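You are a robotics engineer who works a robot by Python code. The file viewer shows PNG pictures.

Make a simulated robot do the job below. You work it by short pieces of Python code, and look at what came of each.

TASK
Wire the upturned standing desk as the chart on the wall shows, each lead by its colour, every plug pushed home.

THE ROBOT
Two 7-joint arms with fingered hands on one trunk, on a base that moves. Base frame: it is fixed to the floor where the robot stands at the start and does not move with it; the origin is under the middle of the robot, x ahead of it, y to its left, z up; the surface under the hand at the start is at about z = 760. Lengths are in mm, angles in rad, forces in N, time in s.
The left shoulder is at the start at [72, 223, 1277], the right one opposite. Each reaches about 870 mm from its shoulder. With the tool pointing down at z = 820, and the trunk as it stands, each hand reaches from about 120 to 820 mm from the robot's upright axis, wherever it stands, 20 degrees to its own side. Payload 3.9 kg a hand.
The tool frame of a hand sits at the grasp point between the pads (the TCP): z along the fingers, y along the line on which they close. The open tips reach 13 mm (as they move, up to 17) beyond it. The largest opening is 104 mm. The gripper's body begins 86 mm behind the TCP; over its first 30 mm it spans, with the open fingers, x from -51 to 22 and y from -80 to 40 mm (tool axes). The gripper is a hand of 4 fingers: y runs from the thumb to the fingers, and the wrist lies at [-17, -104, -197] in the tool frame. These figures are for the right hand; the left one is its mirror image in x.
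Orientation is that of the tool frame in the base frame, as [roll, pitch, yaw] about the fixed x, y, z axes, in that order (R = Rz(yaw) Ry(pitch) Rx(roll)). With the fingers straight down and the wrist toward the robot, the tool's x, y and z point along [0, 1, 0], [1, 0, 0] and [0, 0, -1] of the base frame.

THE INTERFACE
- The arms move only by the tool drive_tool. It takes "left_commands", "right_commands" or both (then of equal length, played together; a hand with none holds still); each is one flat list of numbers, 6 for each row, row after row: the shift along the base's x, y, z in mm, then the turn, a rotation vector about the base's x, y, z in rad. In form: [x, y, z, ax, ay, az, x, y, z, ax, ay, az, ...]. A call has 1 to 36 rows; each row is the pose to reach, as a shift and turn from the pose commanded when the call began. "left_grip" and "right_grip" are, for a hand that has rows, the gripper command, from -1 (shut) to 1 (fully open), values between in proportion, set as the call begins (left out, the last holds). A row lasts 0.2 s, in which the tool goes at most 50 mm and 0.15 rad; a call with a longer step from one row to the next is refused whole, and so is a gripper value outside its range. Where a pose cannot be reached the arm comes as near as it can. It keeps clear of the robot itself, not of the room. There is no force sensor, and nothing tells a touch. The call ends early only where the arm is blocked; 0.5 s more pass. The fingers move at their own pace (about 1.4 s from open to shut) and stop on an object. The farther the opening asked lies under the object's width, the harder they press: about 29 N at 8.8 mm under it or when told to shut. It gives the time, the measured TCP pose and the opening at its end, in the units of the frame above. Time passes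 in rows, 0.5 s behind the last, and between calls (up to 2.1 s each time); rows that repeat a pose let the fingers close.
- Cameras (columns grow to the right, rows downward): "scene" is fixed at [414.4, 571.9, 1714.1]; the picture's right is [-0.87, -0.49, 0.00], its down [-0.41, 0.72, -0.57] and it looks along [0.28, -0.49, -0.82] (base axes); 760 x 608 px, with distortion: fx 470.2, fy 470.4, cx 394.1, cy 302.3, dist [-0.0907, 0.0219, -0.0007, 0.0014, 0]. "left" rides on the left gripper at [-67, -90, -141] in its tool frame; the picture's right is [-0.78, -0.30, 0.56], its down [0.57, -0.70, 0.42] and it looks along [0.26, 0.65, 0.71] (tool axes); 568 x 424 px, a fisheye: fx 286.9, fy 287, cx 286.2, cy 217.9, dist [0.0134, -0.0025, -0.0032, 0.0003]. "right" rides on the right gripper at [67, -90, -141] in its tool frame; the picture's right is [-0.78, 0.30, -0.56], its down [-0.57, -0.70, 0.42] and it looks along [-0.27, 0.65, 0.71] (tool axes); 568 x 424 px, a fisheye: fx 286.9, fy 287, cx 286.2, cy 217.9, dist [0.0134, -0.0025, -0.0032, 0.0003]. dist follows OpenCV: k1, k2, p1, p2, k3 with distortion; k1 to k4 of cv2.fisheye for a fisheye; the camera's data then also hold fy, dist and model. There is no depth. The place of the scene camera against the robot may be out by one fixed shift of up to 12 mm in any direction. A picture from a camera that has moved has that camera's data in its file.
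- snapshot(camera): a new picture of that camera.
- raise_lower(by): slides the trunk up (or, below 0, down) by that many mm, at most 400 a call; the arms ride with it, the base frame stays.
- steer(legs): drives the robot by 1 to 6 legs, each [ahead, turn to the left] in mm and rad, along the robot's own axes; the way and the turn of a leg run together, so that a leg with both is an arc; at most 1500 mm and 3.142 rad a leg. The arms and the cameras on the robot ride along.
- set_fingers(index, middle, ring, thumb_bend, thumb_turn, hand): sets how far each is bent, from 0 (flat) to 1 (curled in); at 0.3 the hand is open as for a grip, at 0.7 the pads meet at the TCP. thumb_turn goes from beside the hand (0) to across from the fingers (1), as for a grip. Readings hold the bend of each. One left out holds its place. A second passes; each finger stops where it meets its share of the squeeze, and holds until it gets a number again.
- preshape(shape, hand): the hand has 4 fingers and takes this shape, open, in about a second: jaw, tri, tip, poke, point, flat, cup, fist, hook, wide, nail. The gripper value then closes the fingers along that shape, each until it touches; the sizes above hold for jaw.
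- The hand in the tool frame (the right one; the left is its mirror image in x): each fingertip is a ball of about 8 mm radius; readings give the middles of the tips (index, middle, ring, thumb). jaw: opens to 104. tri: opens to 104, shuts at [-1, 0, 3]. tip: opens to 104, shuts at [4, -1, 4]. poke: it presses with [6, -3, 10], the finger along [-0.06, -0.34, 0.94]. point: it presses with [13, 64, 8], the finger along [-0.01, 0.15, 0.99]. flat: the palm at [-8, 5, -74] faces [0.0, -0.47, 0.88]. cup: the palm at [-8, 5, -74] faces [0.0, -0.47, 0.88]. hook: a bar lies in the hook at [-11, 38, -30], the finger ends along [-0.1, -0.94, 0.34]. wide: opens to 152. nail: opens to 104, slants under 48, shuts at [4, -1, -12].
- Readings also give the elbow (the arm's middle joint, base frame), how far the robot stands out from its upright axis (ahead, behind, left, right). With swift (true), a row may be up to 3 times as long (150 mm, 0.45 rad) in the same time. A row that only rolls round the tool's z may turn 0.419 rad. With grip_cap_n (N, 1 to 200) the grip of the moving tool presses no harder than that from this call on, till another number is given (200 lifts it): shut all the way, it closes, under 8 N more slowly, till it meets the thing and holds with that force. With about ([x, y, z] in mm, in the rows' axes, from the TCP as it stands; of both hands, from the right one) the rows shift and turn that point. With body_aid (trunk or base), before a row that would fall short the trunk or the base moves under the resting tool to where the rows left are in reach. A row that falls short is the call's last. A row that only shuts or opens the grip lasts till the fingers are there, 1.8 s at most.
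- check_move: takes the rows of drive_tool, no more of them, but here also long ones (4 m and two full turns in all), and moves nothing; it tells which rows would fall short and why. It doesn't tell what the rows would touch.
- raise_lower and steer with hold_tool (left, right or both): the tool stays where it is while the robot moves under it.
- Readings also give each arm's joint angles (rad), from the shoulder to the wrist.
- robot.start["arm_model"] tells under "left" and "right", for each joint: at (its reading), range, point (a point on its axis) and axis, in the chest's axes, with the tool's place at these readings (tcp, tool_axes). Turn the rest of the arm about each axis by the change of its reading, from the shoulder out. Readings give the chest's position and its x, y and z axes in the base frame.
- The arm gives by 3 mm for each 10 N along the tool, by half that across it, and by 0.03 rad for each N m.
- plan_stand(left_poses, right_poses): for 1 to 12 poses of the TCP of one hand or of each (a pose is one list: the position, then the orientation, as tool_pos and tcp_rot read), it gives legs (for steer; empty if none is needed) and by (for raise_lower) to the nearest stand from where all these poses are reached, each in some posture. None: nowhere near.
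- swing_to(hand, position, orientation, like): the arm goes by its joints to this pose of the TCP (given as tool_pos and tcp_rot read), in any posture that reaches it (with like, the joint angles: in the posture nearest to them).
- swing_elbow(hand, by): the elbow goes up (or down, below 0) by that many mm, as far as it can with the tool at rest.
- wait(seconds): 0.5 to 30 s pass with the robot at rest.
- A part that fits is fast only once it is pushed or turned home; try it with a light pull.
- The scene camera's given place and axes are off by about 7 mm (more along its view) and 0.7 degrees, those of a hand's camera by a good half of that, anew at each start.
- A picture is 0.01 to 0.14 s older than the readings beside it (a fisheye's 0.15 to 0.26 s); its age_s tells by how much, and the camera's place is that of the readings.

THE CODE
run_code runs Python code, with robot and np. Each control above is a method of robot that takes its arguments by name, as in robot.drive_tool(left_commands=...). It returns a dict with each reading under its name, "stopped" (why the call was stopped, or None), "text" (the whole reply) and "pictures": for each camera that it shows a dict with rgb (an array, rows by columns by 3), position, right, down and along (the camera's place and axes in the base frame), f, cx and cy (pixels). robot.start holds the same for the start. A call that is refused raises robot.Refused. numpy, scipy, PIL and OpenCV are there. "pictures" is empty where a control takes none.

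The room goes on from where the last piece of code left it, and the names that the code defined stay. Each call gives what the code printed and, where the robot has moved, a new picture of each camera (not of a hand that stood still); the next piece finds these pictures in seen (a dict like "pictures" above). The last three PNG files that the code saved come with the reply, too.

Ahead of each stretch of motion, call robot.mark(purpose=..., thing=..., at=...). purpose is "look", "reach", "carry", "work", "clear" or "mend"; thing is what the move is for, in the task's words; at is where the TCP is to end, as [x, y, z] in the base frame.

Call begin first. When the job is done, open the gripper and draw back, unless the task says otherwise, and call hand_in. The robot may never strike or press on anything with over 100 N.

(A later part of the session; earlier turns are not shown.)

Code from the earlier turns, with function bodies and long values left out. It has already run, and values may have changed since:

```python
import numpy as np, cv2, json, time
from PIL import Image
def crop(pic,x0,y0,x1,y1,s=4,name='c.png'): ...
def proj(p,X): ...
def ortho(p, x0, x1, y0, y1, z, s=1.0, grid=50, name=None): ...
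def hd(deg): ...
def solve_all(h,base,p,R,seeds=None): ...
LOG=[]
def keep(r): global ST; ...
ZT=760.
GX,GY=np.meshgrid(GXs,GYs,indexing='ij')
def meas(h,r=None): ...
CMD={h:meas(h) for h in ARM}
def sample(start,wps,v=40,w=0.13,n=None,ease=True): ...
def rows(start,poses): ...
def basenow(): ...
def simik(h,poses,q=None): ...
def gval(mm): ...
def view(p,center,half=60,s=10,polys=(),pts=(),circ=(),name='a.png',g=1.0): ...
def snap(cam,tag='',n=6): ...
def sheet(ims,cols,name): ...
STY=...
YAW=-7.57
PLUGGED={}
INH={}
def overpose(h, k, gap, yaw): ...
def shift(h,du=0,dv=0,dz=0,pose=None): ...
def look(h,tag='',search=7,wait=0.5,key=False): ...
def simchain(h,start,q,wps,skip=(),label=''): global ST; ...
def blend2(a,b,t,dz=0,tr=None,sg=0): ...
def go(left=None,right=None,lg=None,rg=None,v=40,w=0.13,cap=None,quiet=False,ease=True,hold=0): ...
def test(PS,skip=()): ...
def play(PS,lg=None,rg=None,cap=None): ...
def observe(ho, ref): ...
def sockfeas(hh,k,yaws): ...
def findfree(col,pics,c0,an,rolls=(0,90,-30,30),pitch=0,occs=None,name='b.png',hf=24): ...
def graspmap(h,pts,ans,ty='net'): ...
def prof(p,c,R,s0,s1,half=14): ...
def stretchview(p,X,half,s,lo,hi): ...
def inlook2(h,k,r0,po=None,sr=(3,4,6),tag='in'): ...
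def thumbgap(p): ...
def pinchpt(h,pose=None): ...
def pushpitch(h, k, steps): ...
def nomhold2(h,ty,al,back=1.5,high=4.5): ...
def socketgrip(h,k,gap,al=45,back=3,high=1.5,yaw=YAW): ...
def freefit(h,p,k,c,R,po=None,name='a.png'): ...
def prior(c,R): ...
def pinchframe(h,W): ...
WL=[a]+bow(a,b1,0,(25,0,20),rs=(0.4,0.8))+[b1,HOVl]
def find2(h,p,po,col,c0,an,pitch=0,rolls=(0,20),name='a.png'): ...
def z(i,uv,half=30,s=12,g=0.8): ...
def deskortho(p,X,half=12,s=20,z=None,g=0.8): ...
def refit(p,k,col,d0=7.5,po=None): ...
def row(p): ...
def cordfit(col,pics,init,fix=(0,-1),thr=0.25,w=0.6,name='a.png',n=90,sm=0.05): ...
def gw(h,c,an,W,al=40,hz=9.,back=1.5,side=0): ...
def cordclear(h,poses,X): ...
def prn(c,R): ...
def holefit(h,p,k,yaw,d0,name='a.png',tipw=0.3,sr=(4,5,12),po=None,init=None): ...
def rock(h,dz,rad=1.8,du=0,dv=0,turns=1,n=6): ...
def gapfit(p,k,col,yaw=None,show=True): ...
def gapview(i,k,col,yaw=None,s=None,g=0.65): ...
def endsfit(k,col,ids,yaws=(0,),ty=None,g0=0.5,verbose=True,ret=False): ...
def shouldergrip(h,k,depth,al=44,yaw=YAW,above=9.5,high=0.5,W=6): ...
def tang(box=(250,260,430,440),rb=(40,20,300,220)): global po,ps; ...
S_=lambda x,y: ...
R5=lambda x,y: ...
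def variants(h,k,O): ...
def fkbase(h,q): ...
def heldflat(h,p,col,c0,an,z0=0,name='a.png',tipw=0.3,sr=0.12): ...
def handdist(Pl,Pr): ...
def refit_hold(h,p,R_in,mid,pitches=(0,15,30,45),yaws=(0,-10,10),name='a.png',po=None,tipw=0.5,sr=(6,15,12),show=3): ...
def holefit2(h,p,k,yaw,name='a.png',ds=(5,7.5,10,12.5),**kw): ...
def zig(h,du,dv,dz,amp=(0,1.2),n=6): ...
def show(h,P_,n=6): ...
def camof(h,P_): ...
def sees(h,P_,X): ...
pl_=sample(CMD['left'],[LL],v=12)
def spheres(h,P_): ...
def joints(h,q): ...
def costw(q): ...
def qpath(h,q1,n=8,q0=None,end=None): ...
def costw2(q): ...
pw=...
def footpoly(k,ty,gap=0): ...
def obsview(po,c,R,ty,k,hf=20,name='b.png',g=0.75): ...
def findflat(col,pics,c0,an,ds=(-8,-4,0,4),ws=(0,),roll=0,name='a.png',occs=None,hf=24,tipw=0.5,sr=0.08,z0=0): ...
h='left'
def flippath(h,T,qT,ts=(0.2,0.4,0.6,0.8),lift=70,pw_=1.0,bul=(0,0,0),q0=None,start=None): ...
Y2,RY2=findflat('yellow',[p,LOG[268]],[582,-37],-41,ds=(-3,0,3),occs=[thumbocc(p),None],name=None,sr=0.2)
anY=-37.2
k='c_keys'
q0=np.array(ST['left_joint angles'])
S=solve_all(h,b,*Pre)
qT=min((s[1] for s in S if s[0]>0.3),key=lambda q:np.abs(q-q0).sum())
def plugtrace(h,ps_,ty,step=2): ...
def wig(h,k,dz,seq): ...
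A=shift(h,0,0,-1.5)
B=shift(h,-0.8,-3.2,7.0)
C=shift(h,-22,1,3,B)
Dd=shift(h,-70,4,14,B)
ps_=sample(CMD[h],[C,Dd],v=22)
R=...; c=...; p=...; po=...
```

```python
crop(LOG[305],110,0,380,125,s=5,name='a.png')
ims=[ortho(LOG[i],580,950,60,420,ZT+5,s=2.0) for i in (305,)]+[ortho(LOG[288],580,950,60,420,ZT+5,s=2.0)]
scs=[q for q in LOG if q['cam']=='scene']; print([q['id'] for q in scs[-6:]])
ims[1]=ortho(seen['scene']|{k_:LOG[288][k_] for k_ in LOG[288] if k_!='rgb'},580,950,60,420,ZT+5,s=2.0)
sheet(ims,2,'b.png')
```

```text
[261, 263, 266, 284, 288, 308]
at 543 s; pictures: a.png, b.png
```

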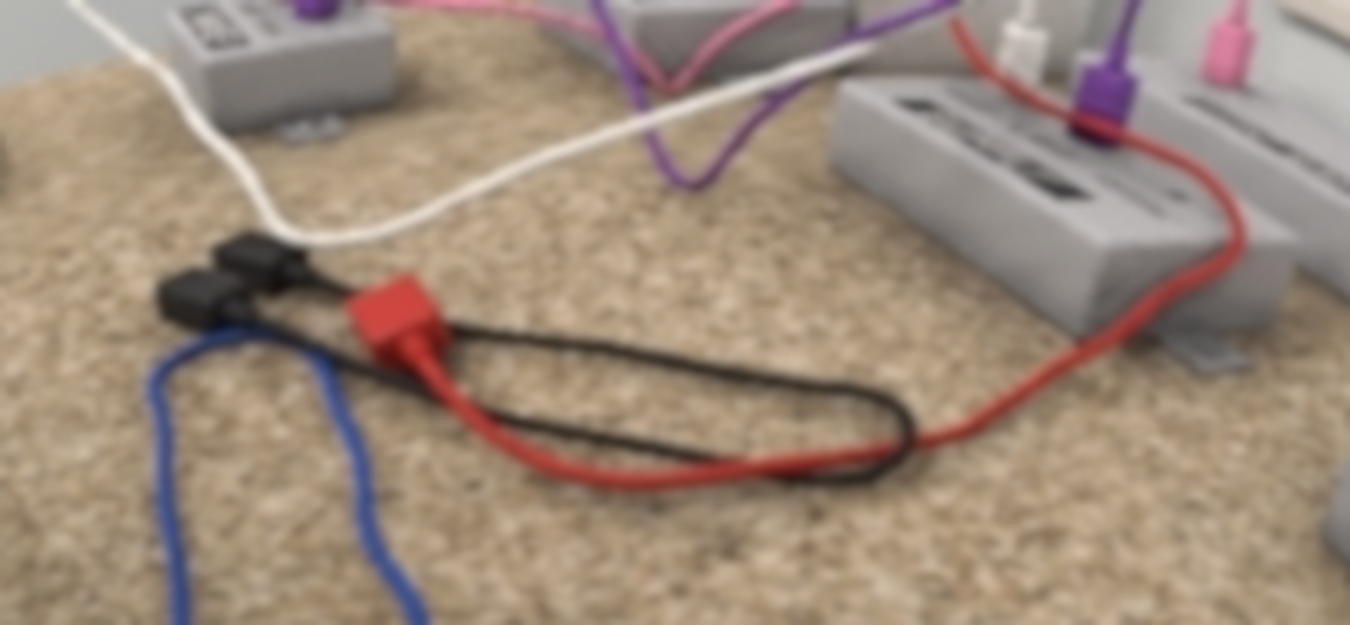

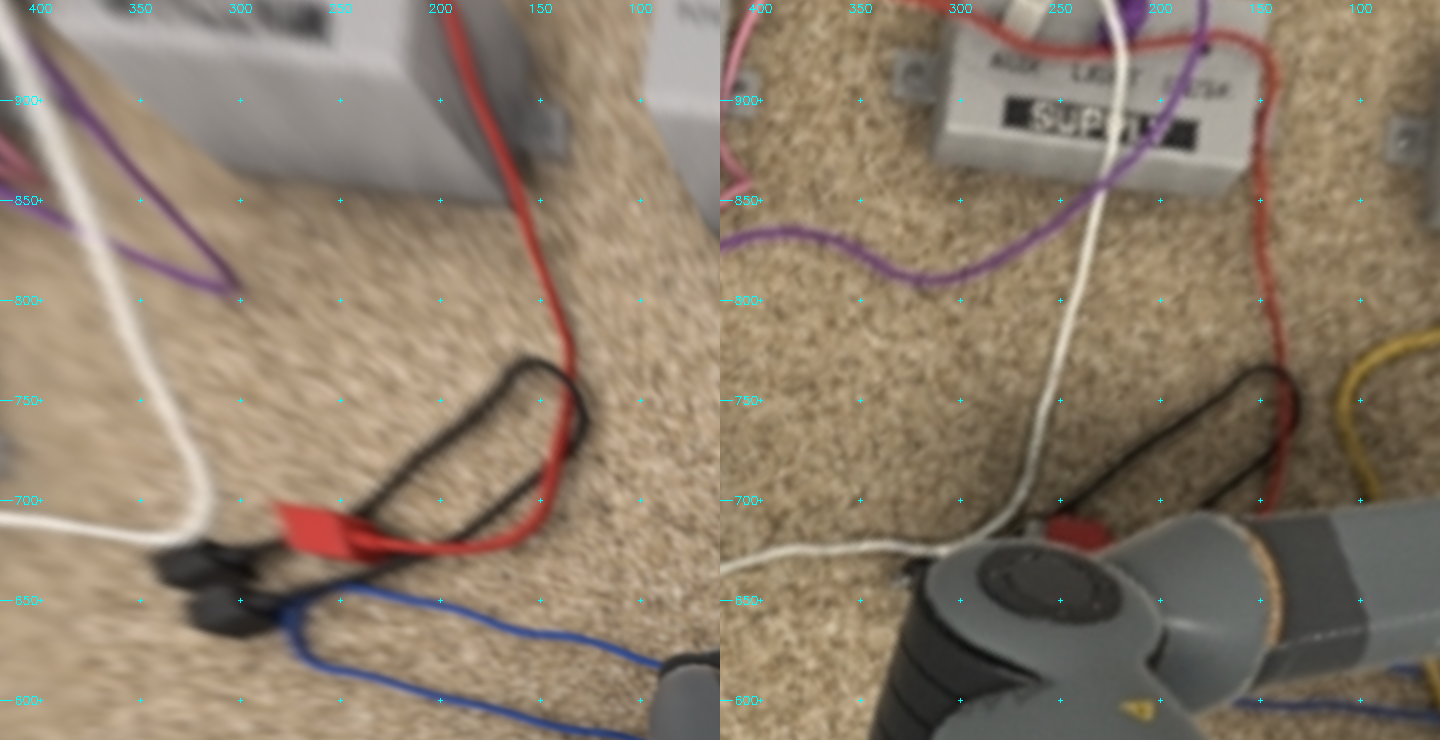

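```python
b=basenow()
pics=[LOG[i] for i in (303,304,305)]
for hh in ('left','right'):
    graspmap(hh,[(680,245),(644,300)],[0,30,60,80,100,115,130,150,170,190])
for kk in ('s_desk','c_power','c_left'):
    sockfeas('right',kk,[YAW-90,YAW-60,YAW-30,YAW,YAW+30,YAW+60,YAW+90])
    sockfeas('left',kk,[YAW-90,YAW-60,YAW-30,YAW,YAW+30,YAW+60,YAW+90])
print([ (q['id'],q['cam'],q['tag']) for q in LOG[255:] if q['cam']!='scene' and (lambda uv:0<uv[0]<568 and 0<uv[1]<424)(proj(q,np.array([670,270,ZT+5.]))) and (np.array([670,270,ZT])-q['position'])@q['along']>0])
```

```text
left (680, 245) 0:0.34 30:0.39 60:0.34 80:0.30 100:0.28 115:0.45 130:0.50 150:0.62 170:0.66 190:0.65
left (644, 300) 0:0.34 30:0.37 60:0.36 80:0.33 100:0.31 115:0.51 130:0.55 150:0.65 170:0.71 190:0.73
right (680, 245) 0:- 30:0.03 60:0.21 80:0.39 100:0.46 115:0.47 130:0.49 150:0.61 170:0.39 190:-
right (644, 300) 0:- 30:- 60:0.09 80:0.26 100:0.36 115:0.37 130:0.55 150:0.45 170:0.28 190:-
s_desk right [(-97.57, None), (-67.57, None), (-37.57, 0.18), (-7.57, 0.53), (22.43, 0.62), (52.43, None), (82.43, None)]
s_desk left [(-97.57, None), (-67.57, None), (-37.57, 0.89), (-7.57, 0.86), (22.43, 0.82), (52.43, 0.69), (82.43, 0.51)]
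c_power right [(-97.57, None), (-67.57, 0.36), (-37.57, 0.71), (-7.57, 1.0), (22.43, 1.0), (52.43, 0.51), (82.43, None)]
c_power left [(-97.57, None), (-67.57, 0.42), (-37.57, 0.91), (-7.57, 0.92), (22.43, 0.68), (52.43, 0.5), (82.43, 0.32)]
c_left right [(-97.57, None), (-67.57, 0.51), (-37.57, 0.82), (-7.57, 1.08), (22.43, 1.09), (52.43, 0.5), (82.43, None)]
c_left left [(-97.57, None), (-67.57, 0.47), (-37.57, 0.88), (-7.57, 0.93), (22.43, 0.64), (52.43, 0.44), (82.43, 0.12)]
[(255, 'right', 'observe'), (257, 'right', 'observe'), (260, 'right', 'observe'), (262, 'right', 'observe'), (264, 'right', 'observe'), (265, 'right', 'orange laid'), (268, 'right', 'at orange2'), (269, 'right', 'closed orange2'), (303, 'left', 'hover Y1'), (304, 'left', 'at Y1'), (305, 'left', 'closed Y1')]
at 543 s; pictures: none, as the robot has not moved
```

```python
for hh in ('left','right'):
    for nm,c_,an,W_ in (('red',(680,245),82,18.7),('K1',(644,300),112,14.8),('K2',(665,315),112,14.8)):
        G_=gw(hh,np.array([*c_,0.]),an,W_,39,9,3); print(hh,nm,'cam',camof(hh,G_)[0].round()); show(hh,G_)
P3=[LOG[i] for i in (305,303,268,265)]
cR,RR=findfree('red',P3,[680,243,ZT+10],82,rolls=(0,-20,20),pitch=10,name='a.png')
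```

```text
left red cam [750. 208. 932.]
  m 0.30 [ 1.21  0.7  -1.77  1.21 -1.4   1.71  1.21] elbow [ 624.  346. 1122.] wrist [774. 110. 926.]
  m 0.28 [ 1.19  0.74 -1.67  1.61  1.76 -1.72 -1.55] elbow [ 621.  358. 1123.] wrist [774. 110. 926.]
left K1 cam [720. 304. 934.]
  m 0.52 [ 1.24  0.95 -1.96  1.29 -1.02  1.48  1.4 ] elbow [ 604.  409. 1155.] wrist [793. 233. 928.]
  m 0.30 [ 0.89  1.   -1.32  1.66  1.81 -1.71 -1.29] elbow [ 566.  442. 1099.] wrist [792. 233. 928.]
  m 0.26 [ 0.87  0.95 -1.34  1.26 -1.42  1.74  1.49] elbow [ 566.  435. 1087.] wrist [792. 233. 928.]
  m 0.03 [ 1.67 -0.37  2.47  1.62  1.08  1.46  0.25] elbow [ 572.   77. 1154.] wrist [793. 233. 928.]
left K2 cam [741. 319. 934.]
  m 0.48 [ 1.24  0.93 -1.96  1.19 -1.01  1.52  1.33] elbow [ 606.  405. 1151.] wrist [814. 248. 928.]
  m 0.28 [ 0.92  0.98 -1.34  1.56  1.82 -1.73 -1.36] elbow [ 572.  436. 1103.] wrist [813. 248. 928.]
  m 0.24 [ 0.9   0.94 -1.36  1.16 -1.41  1.76  1.42] elbow [ 572.  429. 1089.] wrist [813. 248. 928.]
  m 0.05 [ 1.58 -0.35  2.35  1.53  1.12  1.53  0.24] elbow [ 578.   90. 1137.] wrist [814. 248. 928.]
right red cam [603. 229. 932.]
  m 0.41 [ 0.27  0.01 -1.23  1.55 -0.35 -1.07  1.97] elbow [ 371. -153.  906.] wrist [552. 141. 926.]
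  m 0.21 [ 1.48  0.09 -1.82  1.53 -2.65  1.   -0.33] elbow [ 583. -126. 1142.] wrist [552. 141. 926.]
  m 0.03 [-0.04 -0.18 -0.74  1.66  2.83  0.98 -1.9 ] elbow [ 301. -100.  901.] wrist [552. 141. 926.]
right K1 cam [587. 250. 934.]
  m 0.37 [ 0.34 -0.03 -1.19  1.52  0.06 -0.91  1.41] elbow [ 391. -140.  914.] wrist [584. 149. 928.]
  m 0.23 [ 0.9   0.16 -1.33  1.42 -2.63  0.76 -1.51] elbow [ 522. -181. 1008.] wrist [584. 149. 928.]
right K2 cam [608. 265. 934.]
  m 0.33 [ 0.45 -0.07 -1.21  1.41  0.11 -0.87  1.46] elbow [ 418. -130.  927.] wrist [605. 164. 928.]
  m 0.31 [ 0.98  0.1  -1.35  1.29 -2.56  0.7  -1.52] elbow [ 534. -160. 1024.] wrist [605. 164. 928.]
red 0 [678.9 243.4 769.1] h 9.0 yaw 83.6 pitch 1.7 roll -14.4 res 0.17 [31, 32, 25, 14]
red -20 [679.  242.7 770. ] h 9.8 yaw 84.6 pitch 4.9 roll -25.3 res 0.24 [30, 31, 23, 14]
red 20 [678.8 245.4 770.5] h 10.3 yaw 86.0 pitch 10.3 roll 28.8 res 0.37 [30, 28, 21, 13]
at 543 s; pictures: a.png
```

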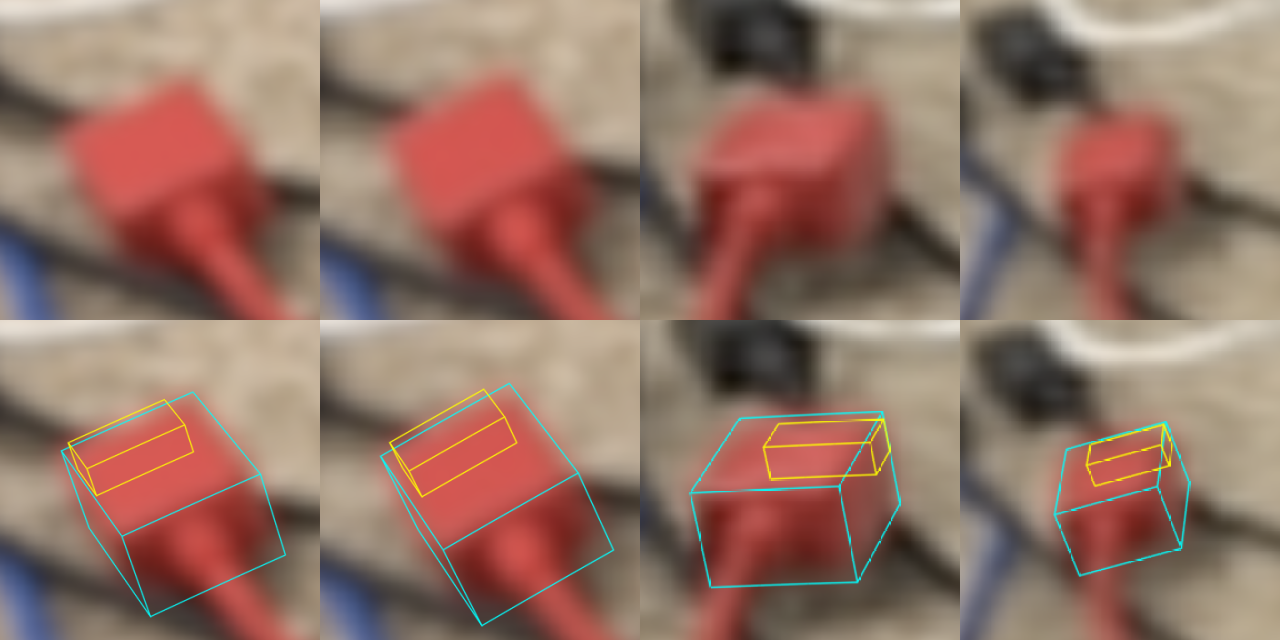

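```python
sc_=dict(LOG[288]); 
# averaged scene picture from when the left arm was clear of the black lead is not stored; use the hand views
P4=[LOG[i] for i in (305,303,268,265)]
K1,RK1=findflat('black',P4,[644,300],112,ds=(-6,0,6),name='a.png',tipw=0.0,sr=0.3)
K2,RK2=findflat('black',P4,[665,315],112,ds=(-6,0,6),name='b.png',tipw=0.0,sr=0.3)
print((K2-K1)@RK1)
print([ (q['id'],q['tag']) for q in LOG[230:] if q['cam']=='scene'])
```

```text
[642.1 295.8   7.6] yaw 105.8 pitch -4.7 roll -0.5
    res 0.20 [33, 31, 18, 10]
[642.1 295.7   7.7] yaw 105.9 pitch -4.6 roll -1.0
    res 0.22 [34, 31, 17, 10]
[642.1 295.4   7.8] yaw 106.2 pitch -4.1 roll -2.6
    res 0.26 [33, 32, 18, 10]
[664.6 308.7   9. ] yaw 105.6 pitch 1.6 roll 20.9
    res 0.22 [22, 22, 18, 10]
[665.1 304.8   9.5] yaw 105.8 pitch 3.4 roll 23.1
    res 0.25 [22, 24, 18, 10]
[665.1 305.1   9.5] yaw 106.1 pitch 3.4 roll 22.5
    res 0.26 [22, 24, 18, 10]
[ 6.116 25.19  -1.678]
[(232, 'now'), (234, 'now'), (238, 'now'), (248, 'now'), (250, 'now'), (253, 'now'), (254, 'lift'), (256, 'lift'), (259, 'lift'), (261, 'lift'), (263, 'lift'), (266, 'laid'), (284, 's'), (288, 's'), (308, 's')]
at 543 s; pictures: a.png, b.png
```

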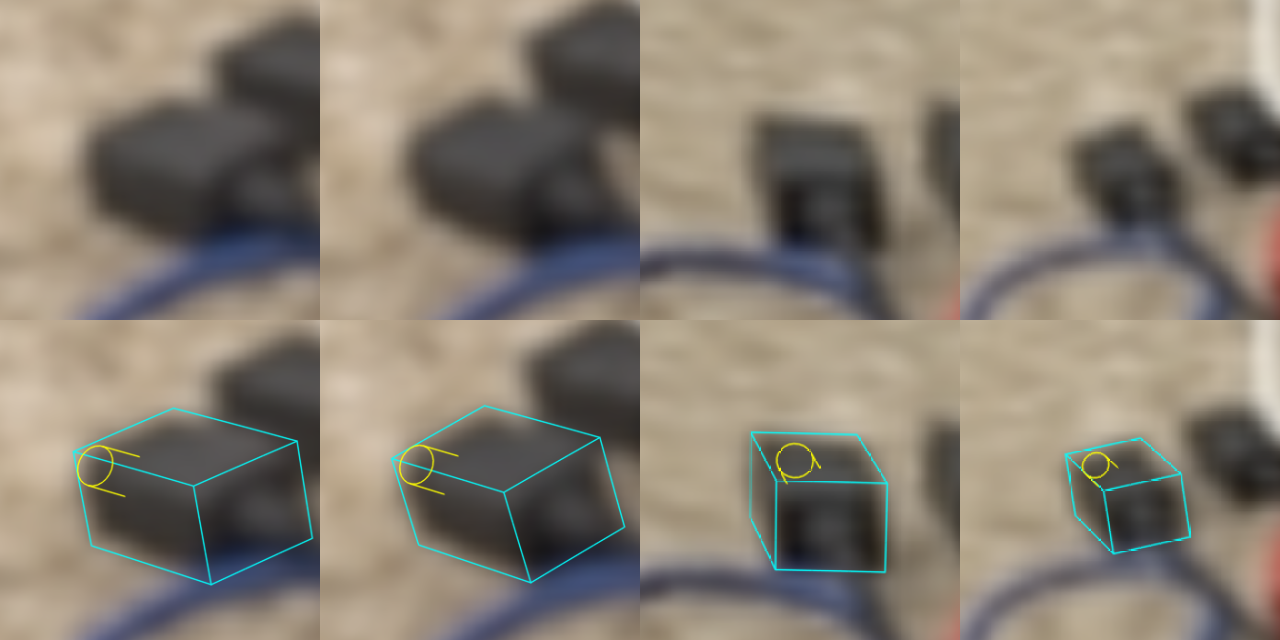

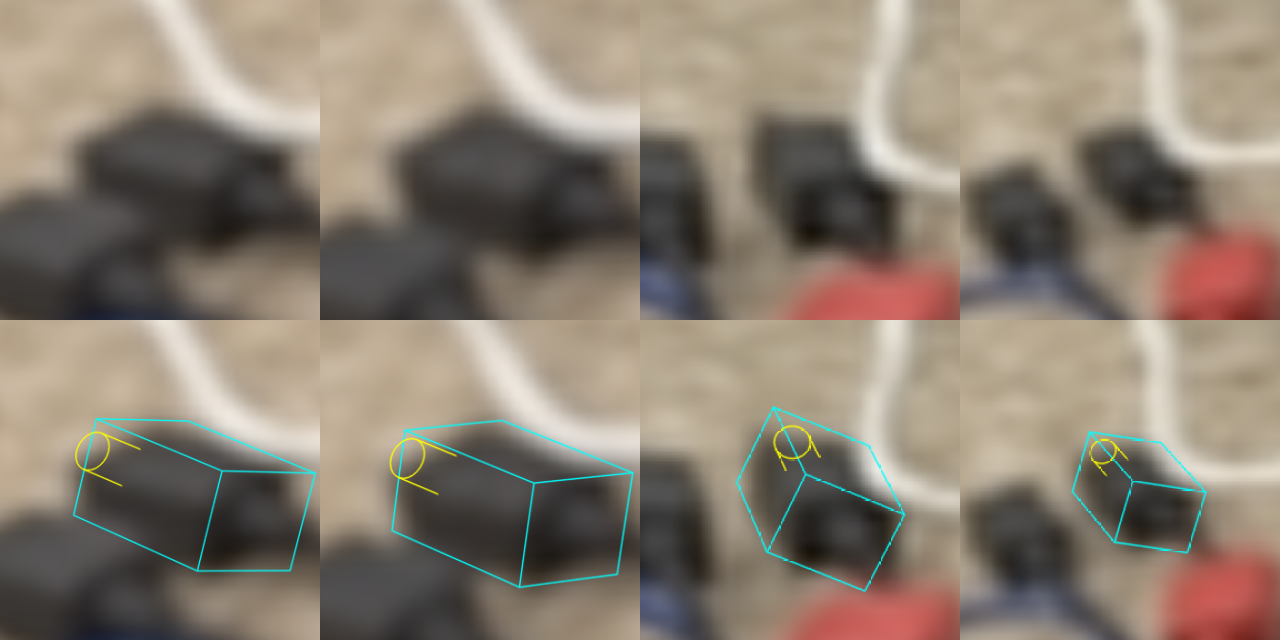

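```python
ps=snap('scene','s')
print([ (q['id'],q['cam'],proj(q,np.array([566,-80,ZT+5.])).round()) for q in LOG[306:] if q['cam']!='scene' and (lambda uv:0<uv[0]<568 and 0<uv[1]<424)(proj(q,np.array([566,-80,ZT+5.]))) and (np.array([566,-80,ZT])-q['position'])@q['along']>0])
ortho(ps,500,900,-200,160,ZT+8,s=3,name='a.png')
XW=cordfit('white',[LOG[305],LOG[268],ps,LOG[265]],np.array([[620,470,ZT+70],[660,410,ZT+35],[672,350,ZT+18],[680,315,ZT+15],[730,305,ZT+30],[800,300,ZT+65],[870,290,ZT+105],[915,280,ZT+110],[920,275,ZT+64]]),fix=(-1,),name='b.png')
```

```text
[]
length 595
[[569.0, 516.0, 143.0], [652.0, 413.0, 70.0], [668.0, 350.0, 28.0], [675.0, 307.0, 16.0], [708.0, 277.0, 27.0], [772.0, 257.0, 52.0], [825.0, 254.0, 69.0], [847.0, 266.0, 72.0], [856.0, 285.0, 67.0], [869.0, 299.0, 66.0], [894.0, 297.0, 83.0], [919.0, 278.0, 71.0]]
at 543 s; pictures: a.png
```

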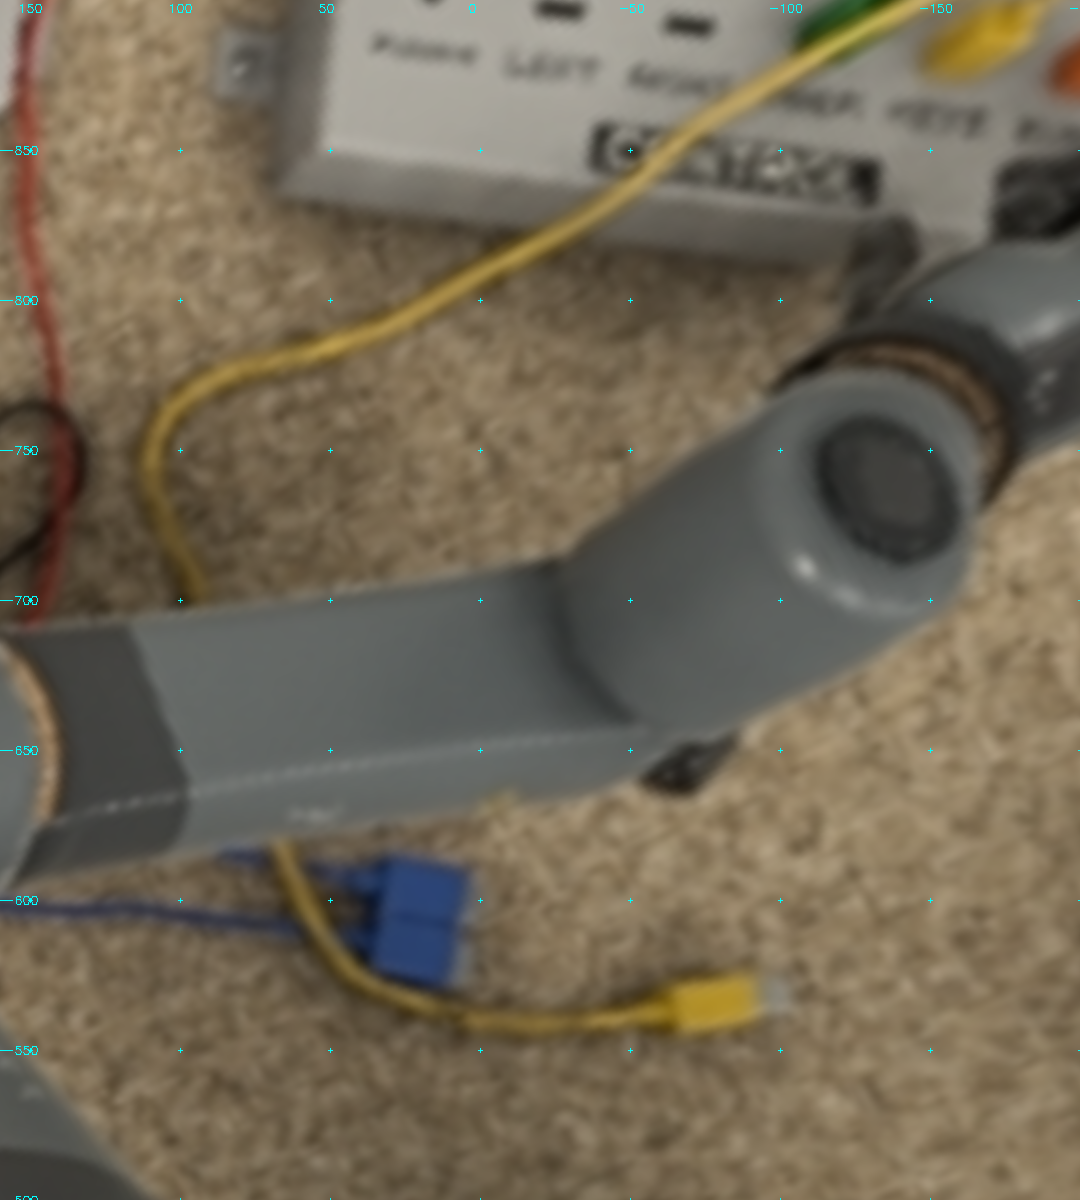

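```python
XW=cordfit('white',[LOG[305],LOG[268],ps],np.array([[590,490,ZT+90],[652,413,ZT+60],[668,350,ZT+28],[675,307,ZT+16],[708,277,ZT+27],[772,257,ZT+52],[840,250,ZT+85],[905,255,ZT+110],[920,275,ZT+64]]),fix=(-1,),name=None)
ims=[]
for q in (LOG[305],LOG[268],ps):
    im,_=view(q,np.array([740,280,ZT+30.]),90 if q['cam']!='scene' else 70,3,pts=[(X,(255,0,255)) for X in XW[::3]],name=None); ims.append(cv2.resize(im,(540,540)))
sheet(ims,3,'a.png')
b=basenow()
# left: hover over K1
anK=106; GK=gw('left',K1,anK,14.8,41,9,back=3); HK=(GK[0]+[0,0,32]+12*hd(anK+90),GK[1])
q0=np.array(ST['left_joint angles']); S=solve_all('left',b,*HK); qT=min((s[1] for s in S if s[0]>0.3),key=lambda q:np.abs(q-q0).sum()); print(qT.round(2))
L0=(CMD['left'][0]+[-35,5,45],CMD['left'][1])
WL=[L0]+flippath('left',HK,qT,lift=95,start=L0,bul=(-30,0,0))
pl_=sample(CMD['left'],WL); test({'left':pl_}); cordclear('left',pl_,XW)
# right: hover over Y2
Y2=np.array([566,-78,ZT+6.4]); anY=-83; GY=gw('right',Y2,anY,15,40,8.6,back=4); HY=(GY[0]+[0,0,30],GY[1])
q0=np.array(ST['right_joint angles']); show('right',HY)
```

```text
length 526
[[701.0, 534.0, 30.0], [700.0, 503.0, 57.0], [678.0, 443.0, 40.0], [675.0, 373.0, 16.0], [707.0, 312.0, 15.0], [766.0, 273.0, 42.0], [810.0, 255.0, 63.0], [823.0, 252.0, 66.0], [827.0, 252.0, 72.0], [842.0, 252.0, 85.0], [878.0, 253.0, 95.0], [916.0, 270.0, 72.0]]
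Traceback (most recent call last):
  File "code397", line 9, in <module>
    q0=np.array(ST['left_joint angles']); S=solve_all('left',b,*HK); qT=min((s[1] for s in S if s[0]>0.3),key=lambda q:np.abs(q-q0).sum()); print(qT.round(2))
                                                                        ~~~^^^^^^^^^^^^^^^^^^^^^^^^^^^^^^^^^^^^^^^^^^^^^^^^^^^^^^^^^^^^^^^
ValueError: min() iterable argument is empty
at 543 s; pictures: a.png
```

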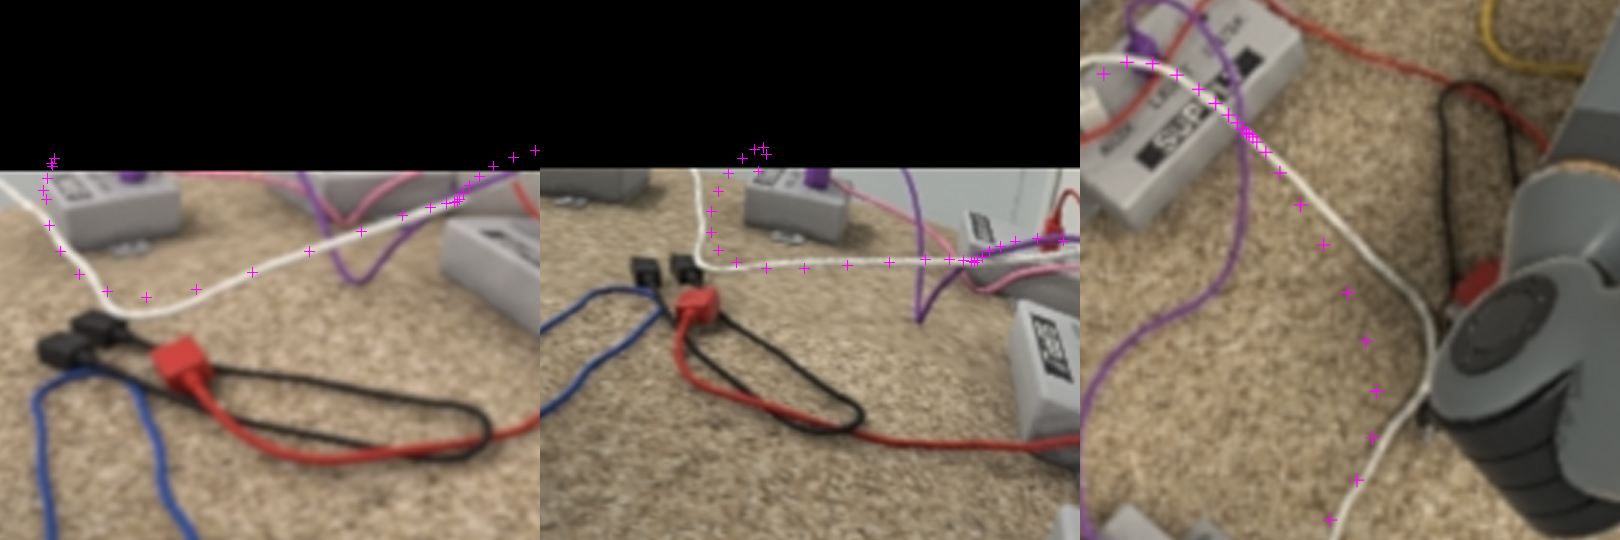

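```python
init=np.array([[610,480,ZT+75],[652,413,ZT+55],[668,360,ZT+28],[672,325,ZT+17],[678,300,ZT+16],[700,280,ZT+24],[740,265,ZT+39],[790,256,ZT+58],[840,250,ZT+80],[890,252,ZT+105],[915,265,ZT+100],[920,275,ZT+64]])
XW=cordfit('white',[LOG[305],LOG[268],ps],init,fix=(-1,),name=None,sm=0.02)
ims=[]
for q in (LOG[305],LOG[268],ps):
    im,_=view(q,np.array([740,280,ZT+30.]),90 if q['cam']!='scene' else 70,3,pts=[(X,(255,0,255)) for X in XW[::3]],name=None); ims.append(cv2.resize(im,(540,540)))
sheet(ims,3,'a.png')
b=basenow(); show('left',HK); show('left',GK)
Y2=np.array([566,-78,ZT+6.4]); anY=-83; GY=gw('right',Y2,anY,15,40,8.6,back=4); HY=(GY[0]+[0,0,30],GY[1])
print('right'); show('right',HY); show('right',GY)
```

```text
length 545
[[692.0, 473.0, 40.0], [687.0, 470.0, 50.0], [670.0, 385.0, 38.0], [671.0, 309.0, 18.0], [688.0, 282.0, 21.0], [735.0, 262.0, 40.0], [814.0, 253.0, 65.0], [819.0, 253.0, 64.0], [821.0, 253.0, 69.0], [858.0, 251.0, 84.0], [886.0, 255.0, 98.0], [915.0, 272.0, 79.0]]
  m 0.30 [ 1.04  1.01 -1.55  1.41 -1.32  1.71  1.53] elbow [ 582.  433. 1126.] wrist [773. 205. 956.]
  m 0.29 [ 1.01  1.04 -1.43  1.79  1.86 -1.72 -1.25] elbow [ 576.  442. 1128.] wrist [773. 205. 956.]
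  m 0.31 [ 1.    0.93 -1.55  1.28 -1.36  1.7   1.46] elbow [ 585.  420. 1105.] wrist [784. 209. 924.]
  m 0.30 [ 0.97  0.96 -1.43  1.67  1.8  -1.71 -1.31] elbow [ 579.  429. 1107.] wrist [784. 209. 924.]
right
  m 0.38 [ 1.41  0.43 -1.78  1.77  1.92 -1.63 -1.29] elbow [ 581. -225. 1151.] wrist [663.  56. 955.]
  m 0.29 [ 1.31  0.41 -1.77  1.39 -1.35  1.72  1.52] elbow [ 573. -230. 1121.] wrist [663.  56. 955.]
  m 0.40 [ 1.36  0.38 -1.81  1.7   1.88 -1.6  -1.32] elbow [ 579. -217. 1131.] wrist [663.  56. 925.]
  m 0.28 [ 1.23  0.37 -1.75  1.31 -1.43  1.72  1.49] elbow [ 566. -225. 1095.] wrist [663.  56. 925.]
at 543 s; pictures: a.png
```

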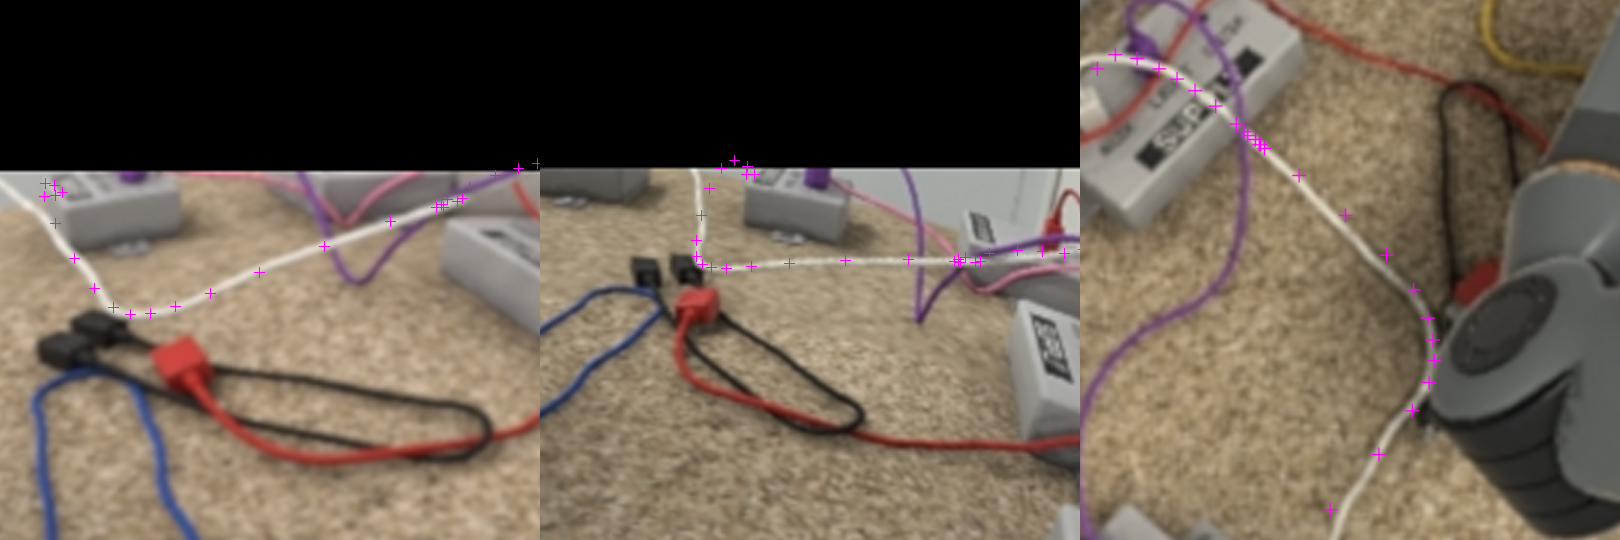

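```python
def nearq(h,P_,mm=0.2,q0=None):
    q0=np.array(ST[h+'_joint angles']) if q0 is None else q0; S=solve_all(h,basenow(),*P_)
    return min((s[1] for s in S if s[0]>mm),key=lambda q:np.abs(q-q0).sum())
qT=nearq('left',HK); print(qT.round(2))
L0=(CMD['left'][0]+[-35,5,45],CMD['left'][1])
WL=[L0]+flippath('left',HK,qT,lift=95,start=L0,bul=(-30,0,0))
pl_=sample(CMD['left'],WL); test({'left':pl_}); cordclear('left',pl_,XW)
XY=np.array([[866,-133,64],[866,-125,105],[850,-80,100],[825,-10,60],[790,60,25],[765,105,5]])+[0,0,ZT]
XY=np.concatenate([np.linspace(XY[i],XY[i+1],8) for i in range(len(XY)-1)]); cordclear('left',pl_,XY)
qR=nearq('right',HY); print(qR.round(2))
WR=flippath('right',HY,qR,lift=40)
pr=sample(CMD['right'],WR); 
for x in pr[::3]: print(x[0].round(),x[1][:,2].round(2))
test({'right':pr})
```

```text
[ 1.01  1.   -1.5   1.41 -1.35  1.74  1.53]
left
 clear: [('ringPIP', (33.6, 'desk', 19)), ('idxDIP', (41.6, 'desk', 19)), ('midPIP', (43.8, 'desk', 19)), ('thumbIP', (53.6, 'desk', 19)), ('idxPIP', (54.5, 'desk', 19))]
 ik: maxerr 0.0 0.000 minmargin 0.34 qend [ 1.26   0.991 -1.877  1.424 -1.129  1.565  1.477] elbow [ 602.  416. 1165.]
  20 rows; every row is in reach
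 cord clearance [('thumb', (26, 19)), ('thumbIP', (37, 19)), ('palm', (61, 19)), ('thumbbase', (61, 19)), ('idx', (61, 19))]
 cord clearance [('thumb', (62, 0)), ('thumbIP', (71, 0)), ('idx', (78, 0)), ('ringPIP', (80, 0)), ('midPIP', (87, 0))]
[ 1.37  0.44 -1.74  1.77  1.89 -1.66 -1.28]
[ 669. -374.  958.] [ 0.83 -0.29 -0.48]
[ 653. -328.  953.] [ 0.81  0.08 -0.58]
[ 640. -289.  943.] [ 0.67  0.4  -0.63]
[ 627. -251.  930.] [ 0.43  0.61 -0.66]
[ 616. -218.  913.] [ 0.17  0.65 -0.74]
[ 604. -185.  895.] [-0.07  0.56 -0.83]
[ 594. -155.  873.] [-0.2   0.31 -0.93]
[ 584. -125.  851.] [-0.23 -0.   -0.97]
[575. -98. 826.] [-0.13 -0.35 -0.93]
[566. -72. 802.] [ 0.01 -0.61 -0.79]
right
 clear: [('ringPIP', (32.3, 'desk', 28)), ('idxDIP', (39.5, 'desk', 28)), ('midPIP', (42.2, 'desk', 28)), ('thumbIP', (51.4, 'desk', 28)), ('idxPIP', (52.7, 'desk', 28))]
 ik: maxerr 0.0 0.000 minmargin 0.13 qend [ 1.325  0.446 -1.701  1.774  1.853 -1.703 -1.265] elbow [ 574. -237. 1130.]
  29 rows; right hand would fall short: row 26, 27, 28, 29 (row 26: the arm would meet the other arm; short by 13.0 mm and 0.157 rad; the last pose is in reach with the trunk moved by -150.0 mm; with body_aid the robot looks for a place from which the rows are in reach)
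right fingertips at the last pose, as now bent (base frame): [[544.0, -75.0, 799.0], [569.0, -31.0, 828.0], [576.0, -12.0, 823.0], [587.0, -73.0, 801.0]]
at 543 s; pictures: scene
```

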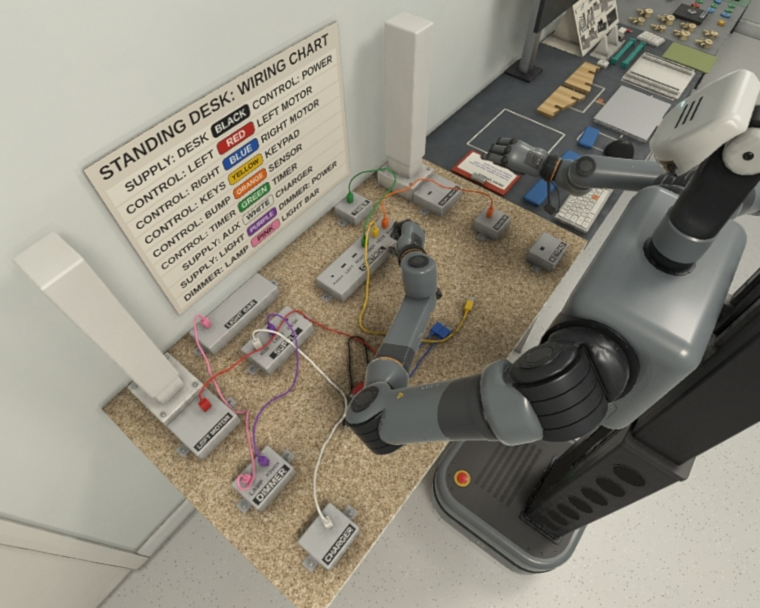

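```python
XO=cordfit('orange',[LOG[329],LOG[330],ps],np.array([[860,-175,64],[860,-178,105],[840,-220,115],[800,-280,105],[760,-320,100],[700,-345,112],[650,-352,112],[636,-352,64]])+[0,0,ZT],name='a.png',sm=0.02)
cordclear('right',pr,XO)
test({'right':pr,'left':pl_}); 
pl2=pl_+[pl_[-1]]*(len(pr)-len(pl_)); print('hand distance',[round(handdist(a_,b_)) for a_,b_ in zip(pl2,pr)])
sv=INH['right']; INH['right']=nomhold2('right','usb',40,back=3,high=4.5)
OK_=overpose('right','keypad',10,YAW); INH['right']=sv
show('right',OK_)
qg=simik('right',pr+[GY])[-1][0]
for qK in [s[1] for s in solve_all('right',b,*OK_)][::2][:5]:
    Lf=(GY[0]+[0,-10,60],GY[1]); WK=[Lf]+flippath('right',OK_,qK,lift=50,q0=qg,start=Lf)
    pk=sample(GY,WK); ik=simik('right',pk,qg); print(qK.round(2),len(pk),'maxerr %.1f minmargin %.2f'%(max(i[1] for i in ik),min(i[3] for i in ik)),ik[-1][0].round(2))
```

```text
length 430
[[860.0, -175.0, 64.0], [862.0, -174.0, 81.0], [868.0, -182.0, 98.0], [884.0, -209.0, 95.0], [886.0, -252.0, 82.0], [842.0, -299.0, 76.0], [763.0, -341.0, 83.0], [700.0, -361.0, 92.0], [676.0, -360.0, 98.0], [675.0, -355.0, 102.0], [674.0, -360.0, 98.0], [644.0, -355.0, 70.0]]
 cord clearance [('thumb', (73, 2)), ('flange', (76, 14)), ('wrist', (84, 14)), ('palm2', (86, 14)), ('thumbIP', (88, 5))]
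right
 clear: [('ringPIP', (32.3, 'desk', 28)), ('idxDIP', (39.5, 'desk', 28)), ('midPIP', (42.2, 'desk', 28)), ('thumbIP', (51.4, 'desk', 28)), ('idxPIP', (52.7, 'desk', 28))]
 ik: maxerr 0.0 0.000 minmargin 0.13 qend [ 1.325  0.446 -1.701  1.774  1.853 -1.703 -1.265] elbow [ 574. -237. 1130.]
left
 clear: [('ringPIP', (33.6, 'desk', 19)), ('idxDIP', (41.6, 'desk', 19)), ('midPIP', (43.8, 'desk', 19)), ('thumbIP', (53.6, 'desk', 28)), ('idxPIP', (54.5, 'desk', 19))]
 ik: maxerr 0.0 0.000 minmargin 0.34 qend [ 1.208  1.    -1.8    1.421 -1.176  1.599  1.492] elbow [ 597.  421. 1156.]
  29 rows; every row is in reach
hand distance [211, 195, 202, 213, 227, 243, 259, 276, 288, 295, 303, 309, 315, 318, 319, 315, 314, 312, 305, 291, 278, 256, 227, 191, 156, 123, 94, 76, 68]
  m 0.36 [-0.79 -0.03  0.65  2.04 -1.45  1.48  0.59] elbow [  87. -134.  961.] wrist [ 295. -406.  953.]
  m 0.10 [-0.89  0.04  0.64  2.41  1.74 -1.38 -2.22] elbow [  61. -144.  983.] wrist [ 295. -406.  953.]
[-0.79 -0.03  0.65  2.04 -1.45  1.48  0.59] 38 maxerr 139.4 minmargin 0.03 [ 1.66  2.54 -2.54  2.29  2.83 -0.59 -2.86]
[-0.92  0.16  0.51  2.04 -1.29  1.29  0.55] 35 maxerr 113.4 minmargin 0.03 [ 1.66  2.54 -2.54  2.29  2.83 -0.59 -2.86]
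[-0.98  0.27  0.44  2.04 -1.19  1.18  0.51] 33 maxerr 101.6 minmargin 0.03 [ 1.66  2.54 -2.54  2.29  2.83 -0.59 -2.86]
[-0.89  0.04  0.64  2.41  1.74 -1.38 -2.22] 30 maxerr 0.0 minmargin 0.09 [-0.91  0.07  0.63  2.41  1.76 -1.35 -2.23]
[-0.86 -0.01  0.66  2.41  1.71 -1.43 -2.21] 30 maxerr 0.0 minmargin 0.09 [-0.9   0.07  0.63  2.41  1.76 -1.35 -2.23]
at 543 s; pictures: scene, a.png
```

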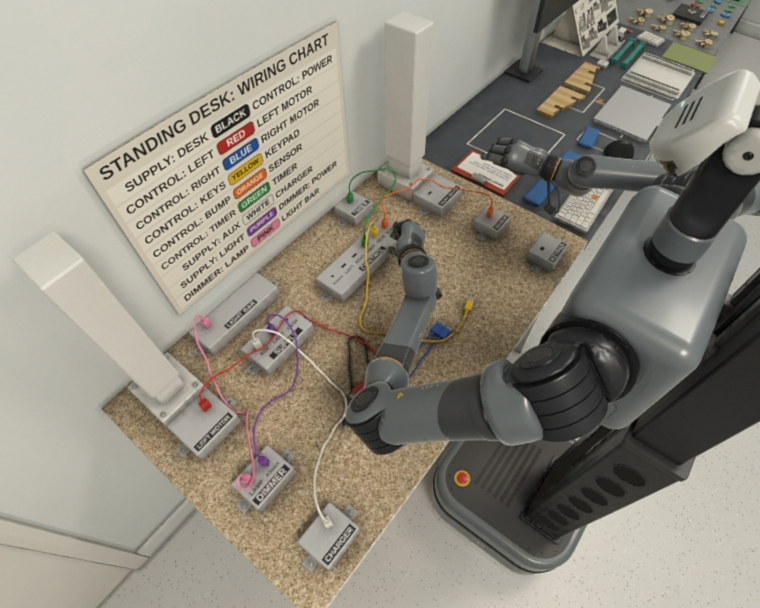

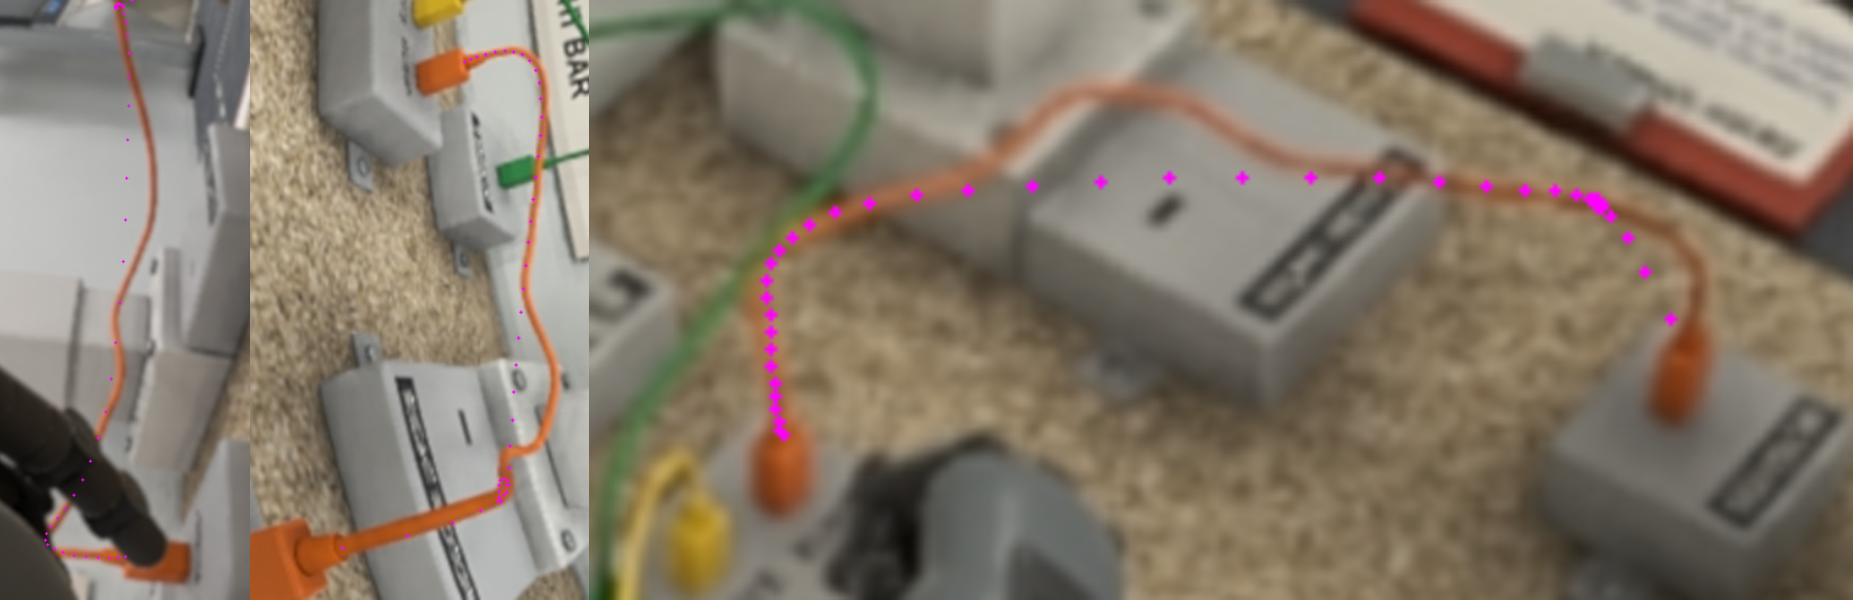

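```python
qK=np.array([-0.89,0.04,0.64,2.41,1.74,-1.38,-2.22])
Lf=(GY[0]+[0,-10,60],GY[1]); WK=[Lf]+flippath('right',OK_,qK,lift=50,q0=qg,start=Lf)
chainR=WR+[GY]+WK+[shift('right',0,0,-30,OK_)]
chainL=WL+[HK]*(len(chainR)-len(WL))
print(robot.check_move(right_commands=rows(CMD['right'],chainR),left_commands=rows(CMD['left'],chainL))['text'][:600])
for dz in (0,50,100,150):
    b2=(b[0],b[1],b[2],b[3]+dz); out=[]
    for hh,P_,sd in (('right',GY,qg),('right',shift('right',0,0,-20,OK_),qK),('right',OK_,qK),('left',GK,qT)):
        S=solve_all(hh,b2,*P_,seeds=[sd]); out.append(round(float(S[0][0]),2) if S else None)
    print(dz,out)
```

```text
every row is in reach
left fingertips at the last pose, as now bent (base frame): [[611.0, 283.0, 800.0], [651.0, 252.0, 830.0], [665.0, 237.0, 824.0], [649.0, 297.0, 802.0]]
right fingertips at the last pose, as now bent (base frame): [[469.0, -293.0, 808.0], [435.0, -318.0, 849.0], [439.0, -329.0, 866.0], [461.0, -335.0, 804.0]]
0 [0.41, 0.15, 0.1, 0.38]
50 [0.41, 0.3, 0.24, 0.41]
100 [0.41, 0.37, 0.35, 0.44]
150 [0.41, 0.38, 0.41, 0.45]
at 543 s; pictures: scene
```

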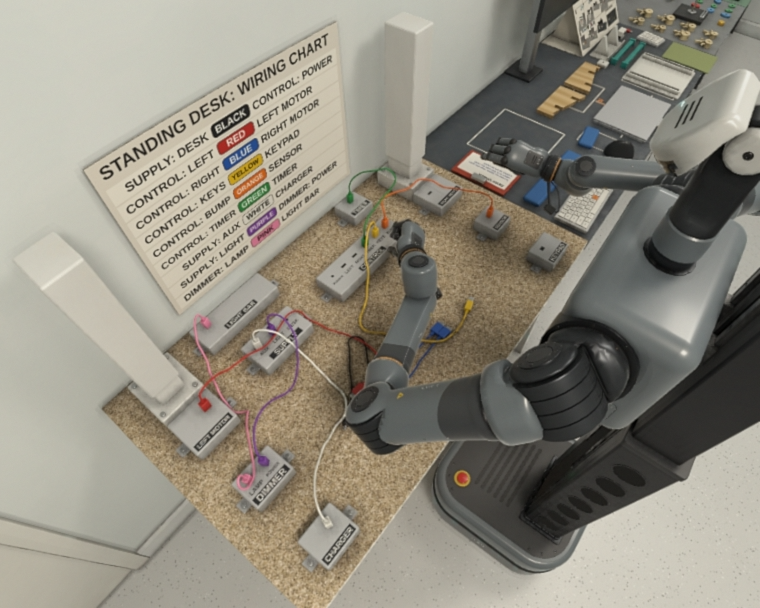

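```python
b2=(b[0],b[1],b[2],b[3]+70); sv=dict(INH)
for hh,kk in (('left','s_desk'),('left','c_power'),('left','c_left'),('left','c_right'),('right','rmotor')):
    INH[hh]=nomhold2(hh,STY[kk],40,back=3,high=4.5); S=solve_all(hh,b2,*overpose(hh,kk,-12,YAW)); print(hh,kk,round(float(S[0][0]),2),S[0][1].round(2))
INH.update(sv)
robot.mark(purpose='reach',thing='second yellow plug (right hand), black plug (left hand)',at=GY[0].tolist())
z0=basenow()[3]; r=keep(robot.raise_lower(by=70)); dz=basenow()[3]-z0; print(dz,r['stopped'])
for hh in ('left','right'): CMD[hh]=(CMD[hh][0]+[0,0,dz],CMD[hh][1]); print(hh,(meas(hh)[0]-CMD[hh][0]).round(1))
b=basenow()
qT=nearq('left',HK); WL=flippath('left',HK,qT,lift=75,bul=(-45,0,0)); pl_=sample(CMD['left'],WL); cordclear('left',pl_,XW); cordclear('left',pl_,XY)
qR=nearq('right',HY); WR=flippath('right',HY,qR,lift=15); pr=sample(CMD['right'],WR); cordclear('right',pr,XO)
ok=test({'right':pr,'left':pl_})
pl2=pl_+[pl_[-1]]*(len(pr)-len(pl_)); print('hand distance',min(round(handdist(a_,b_)) for a_,b_ in zip(pl2,pr)))
```

```text
left s_desk 0.97 [ 0.24  0.75 -0.51  1.54  1.66 -0.37 -1.85]
left c_power 0.89 [ 0.33  0.49 -0.8   1.48  0.49 -0.18 -0.79]
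left c_left 0.79 [ 0.36  0.39 -0.83  1.42  0.33 -0.22 -0.69]
left c_right 0.74 [ 0.44  0.34 -0.93  1.29 -0.09 -0.16 -0.22]
right rmotor 1.17 [ 0.49  1.16 -1.25  1.34  0.52  0.49 -0.32]
68.40000000000009 None
left [0.2 1.1 0.8]
right [0.8 0.1 2.4]
 cord clearance [('thumb', (26, 17)), ('thumbIP', (37, 17)), ('palm', (61, 17)), ('thumbbase', (61, 17)), ('idx', (61, 17))]
 cord clearance [('thumb', (67, 0)), ('idx', (82, 0)), ('thumbIP', (87, 0)), ('idxDIP', (97, 0)), ('midPIP', (110, 0))]
 cord clearance [('flange', (85, 14)), ('palm2', (94, 14)), ('wrist', (94, 14)), ('thumbbase', (101, 13)), ('thumbIP', (107, 9))]
right
 clear: [('ringPIP', (32.3, 'desk', 28)), ('idxDIP', (39.5, 'desk', 28)), ('midPIP', (42.2, 'desk', 28)), ('thumbIP', (51.4, 'desk', 28)), ('idxPIP', (52.7, 'desk', 28))]
 ik: maxerr 0.0 0.000 minmargin 0.14 qend [ 1.172  0.35  -1.734  1.597  1.703 -1.684 -1.33 ] elbow [ 561. -222. 1146.]
left
 clear: [('ringPIP', (33.6, 'desk', 17)), ('idxDIP', (41.6, 'desk', 17)), ('midPIP', (43.8, 'desk', 17)), ('thumbIP', (53.6, 'desk', 28)), ('idxPIP', (54.5, 'desk', 17))]
 ik: maxerr 0.0 0.000 minmargin 0.45 qend [ 1.065  0.869 -1.757  1.229 -1.25   1.556  1.433] elbow [ 597.  402. 1175.]
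  29 rows; every row is in reach
hand distance 68
at 544 s; pictures: scene, right, left
```

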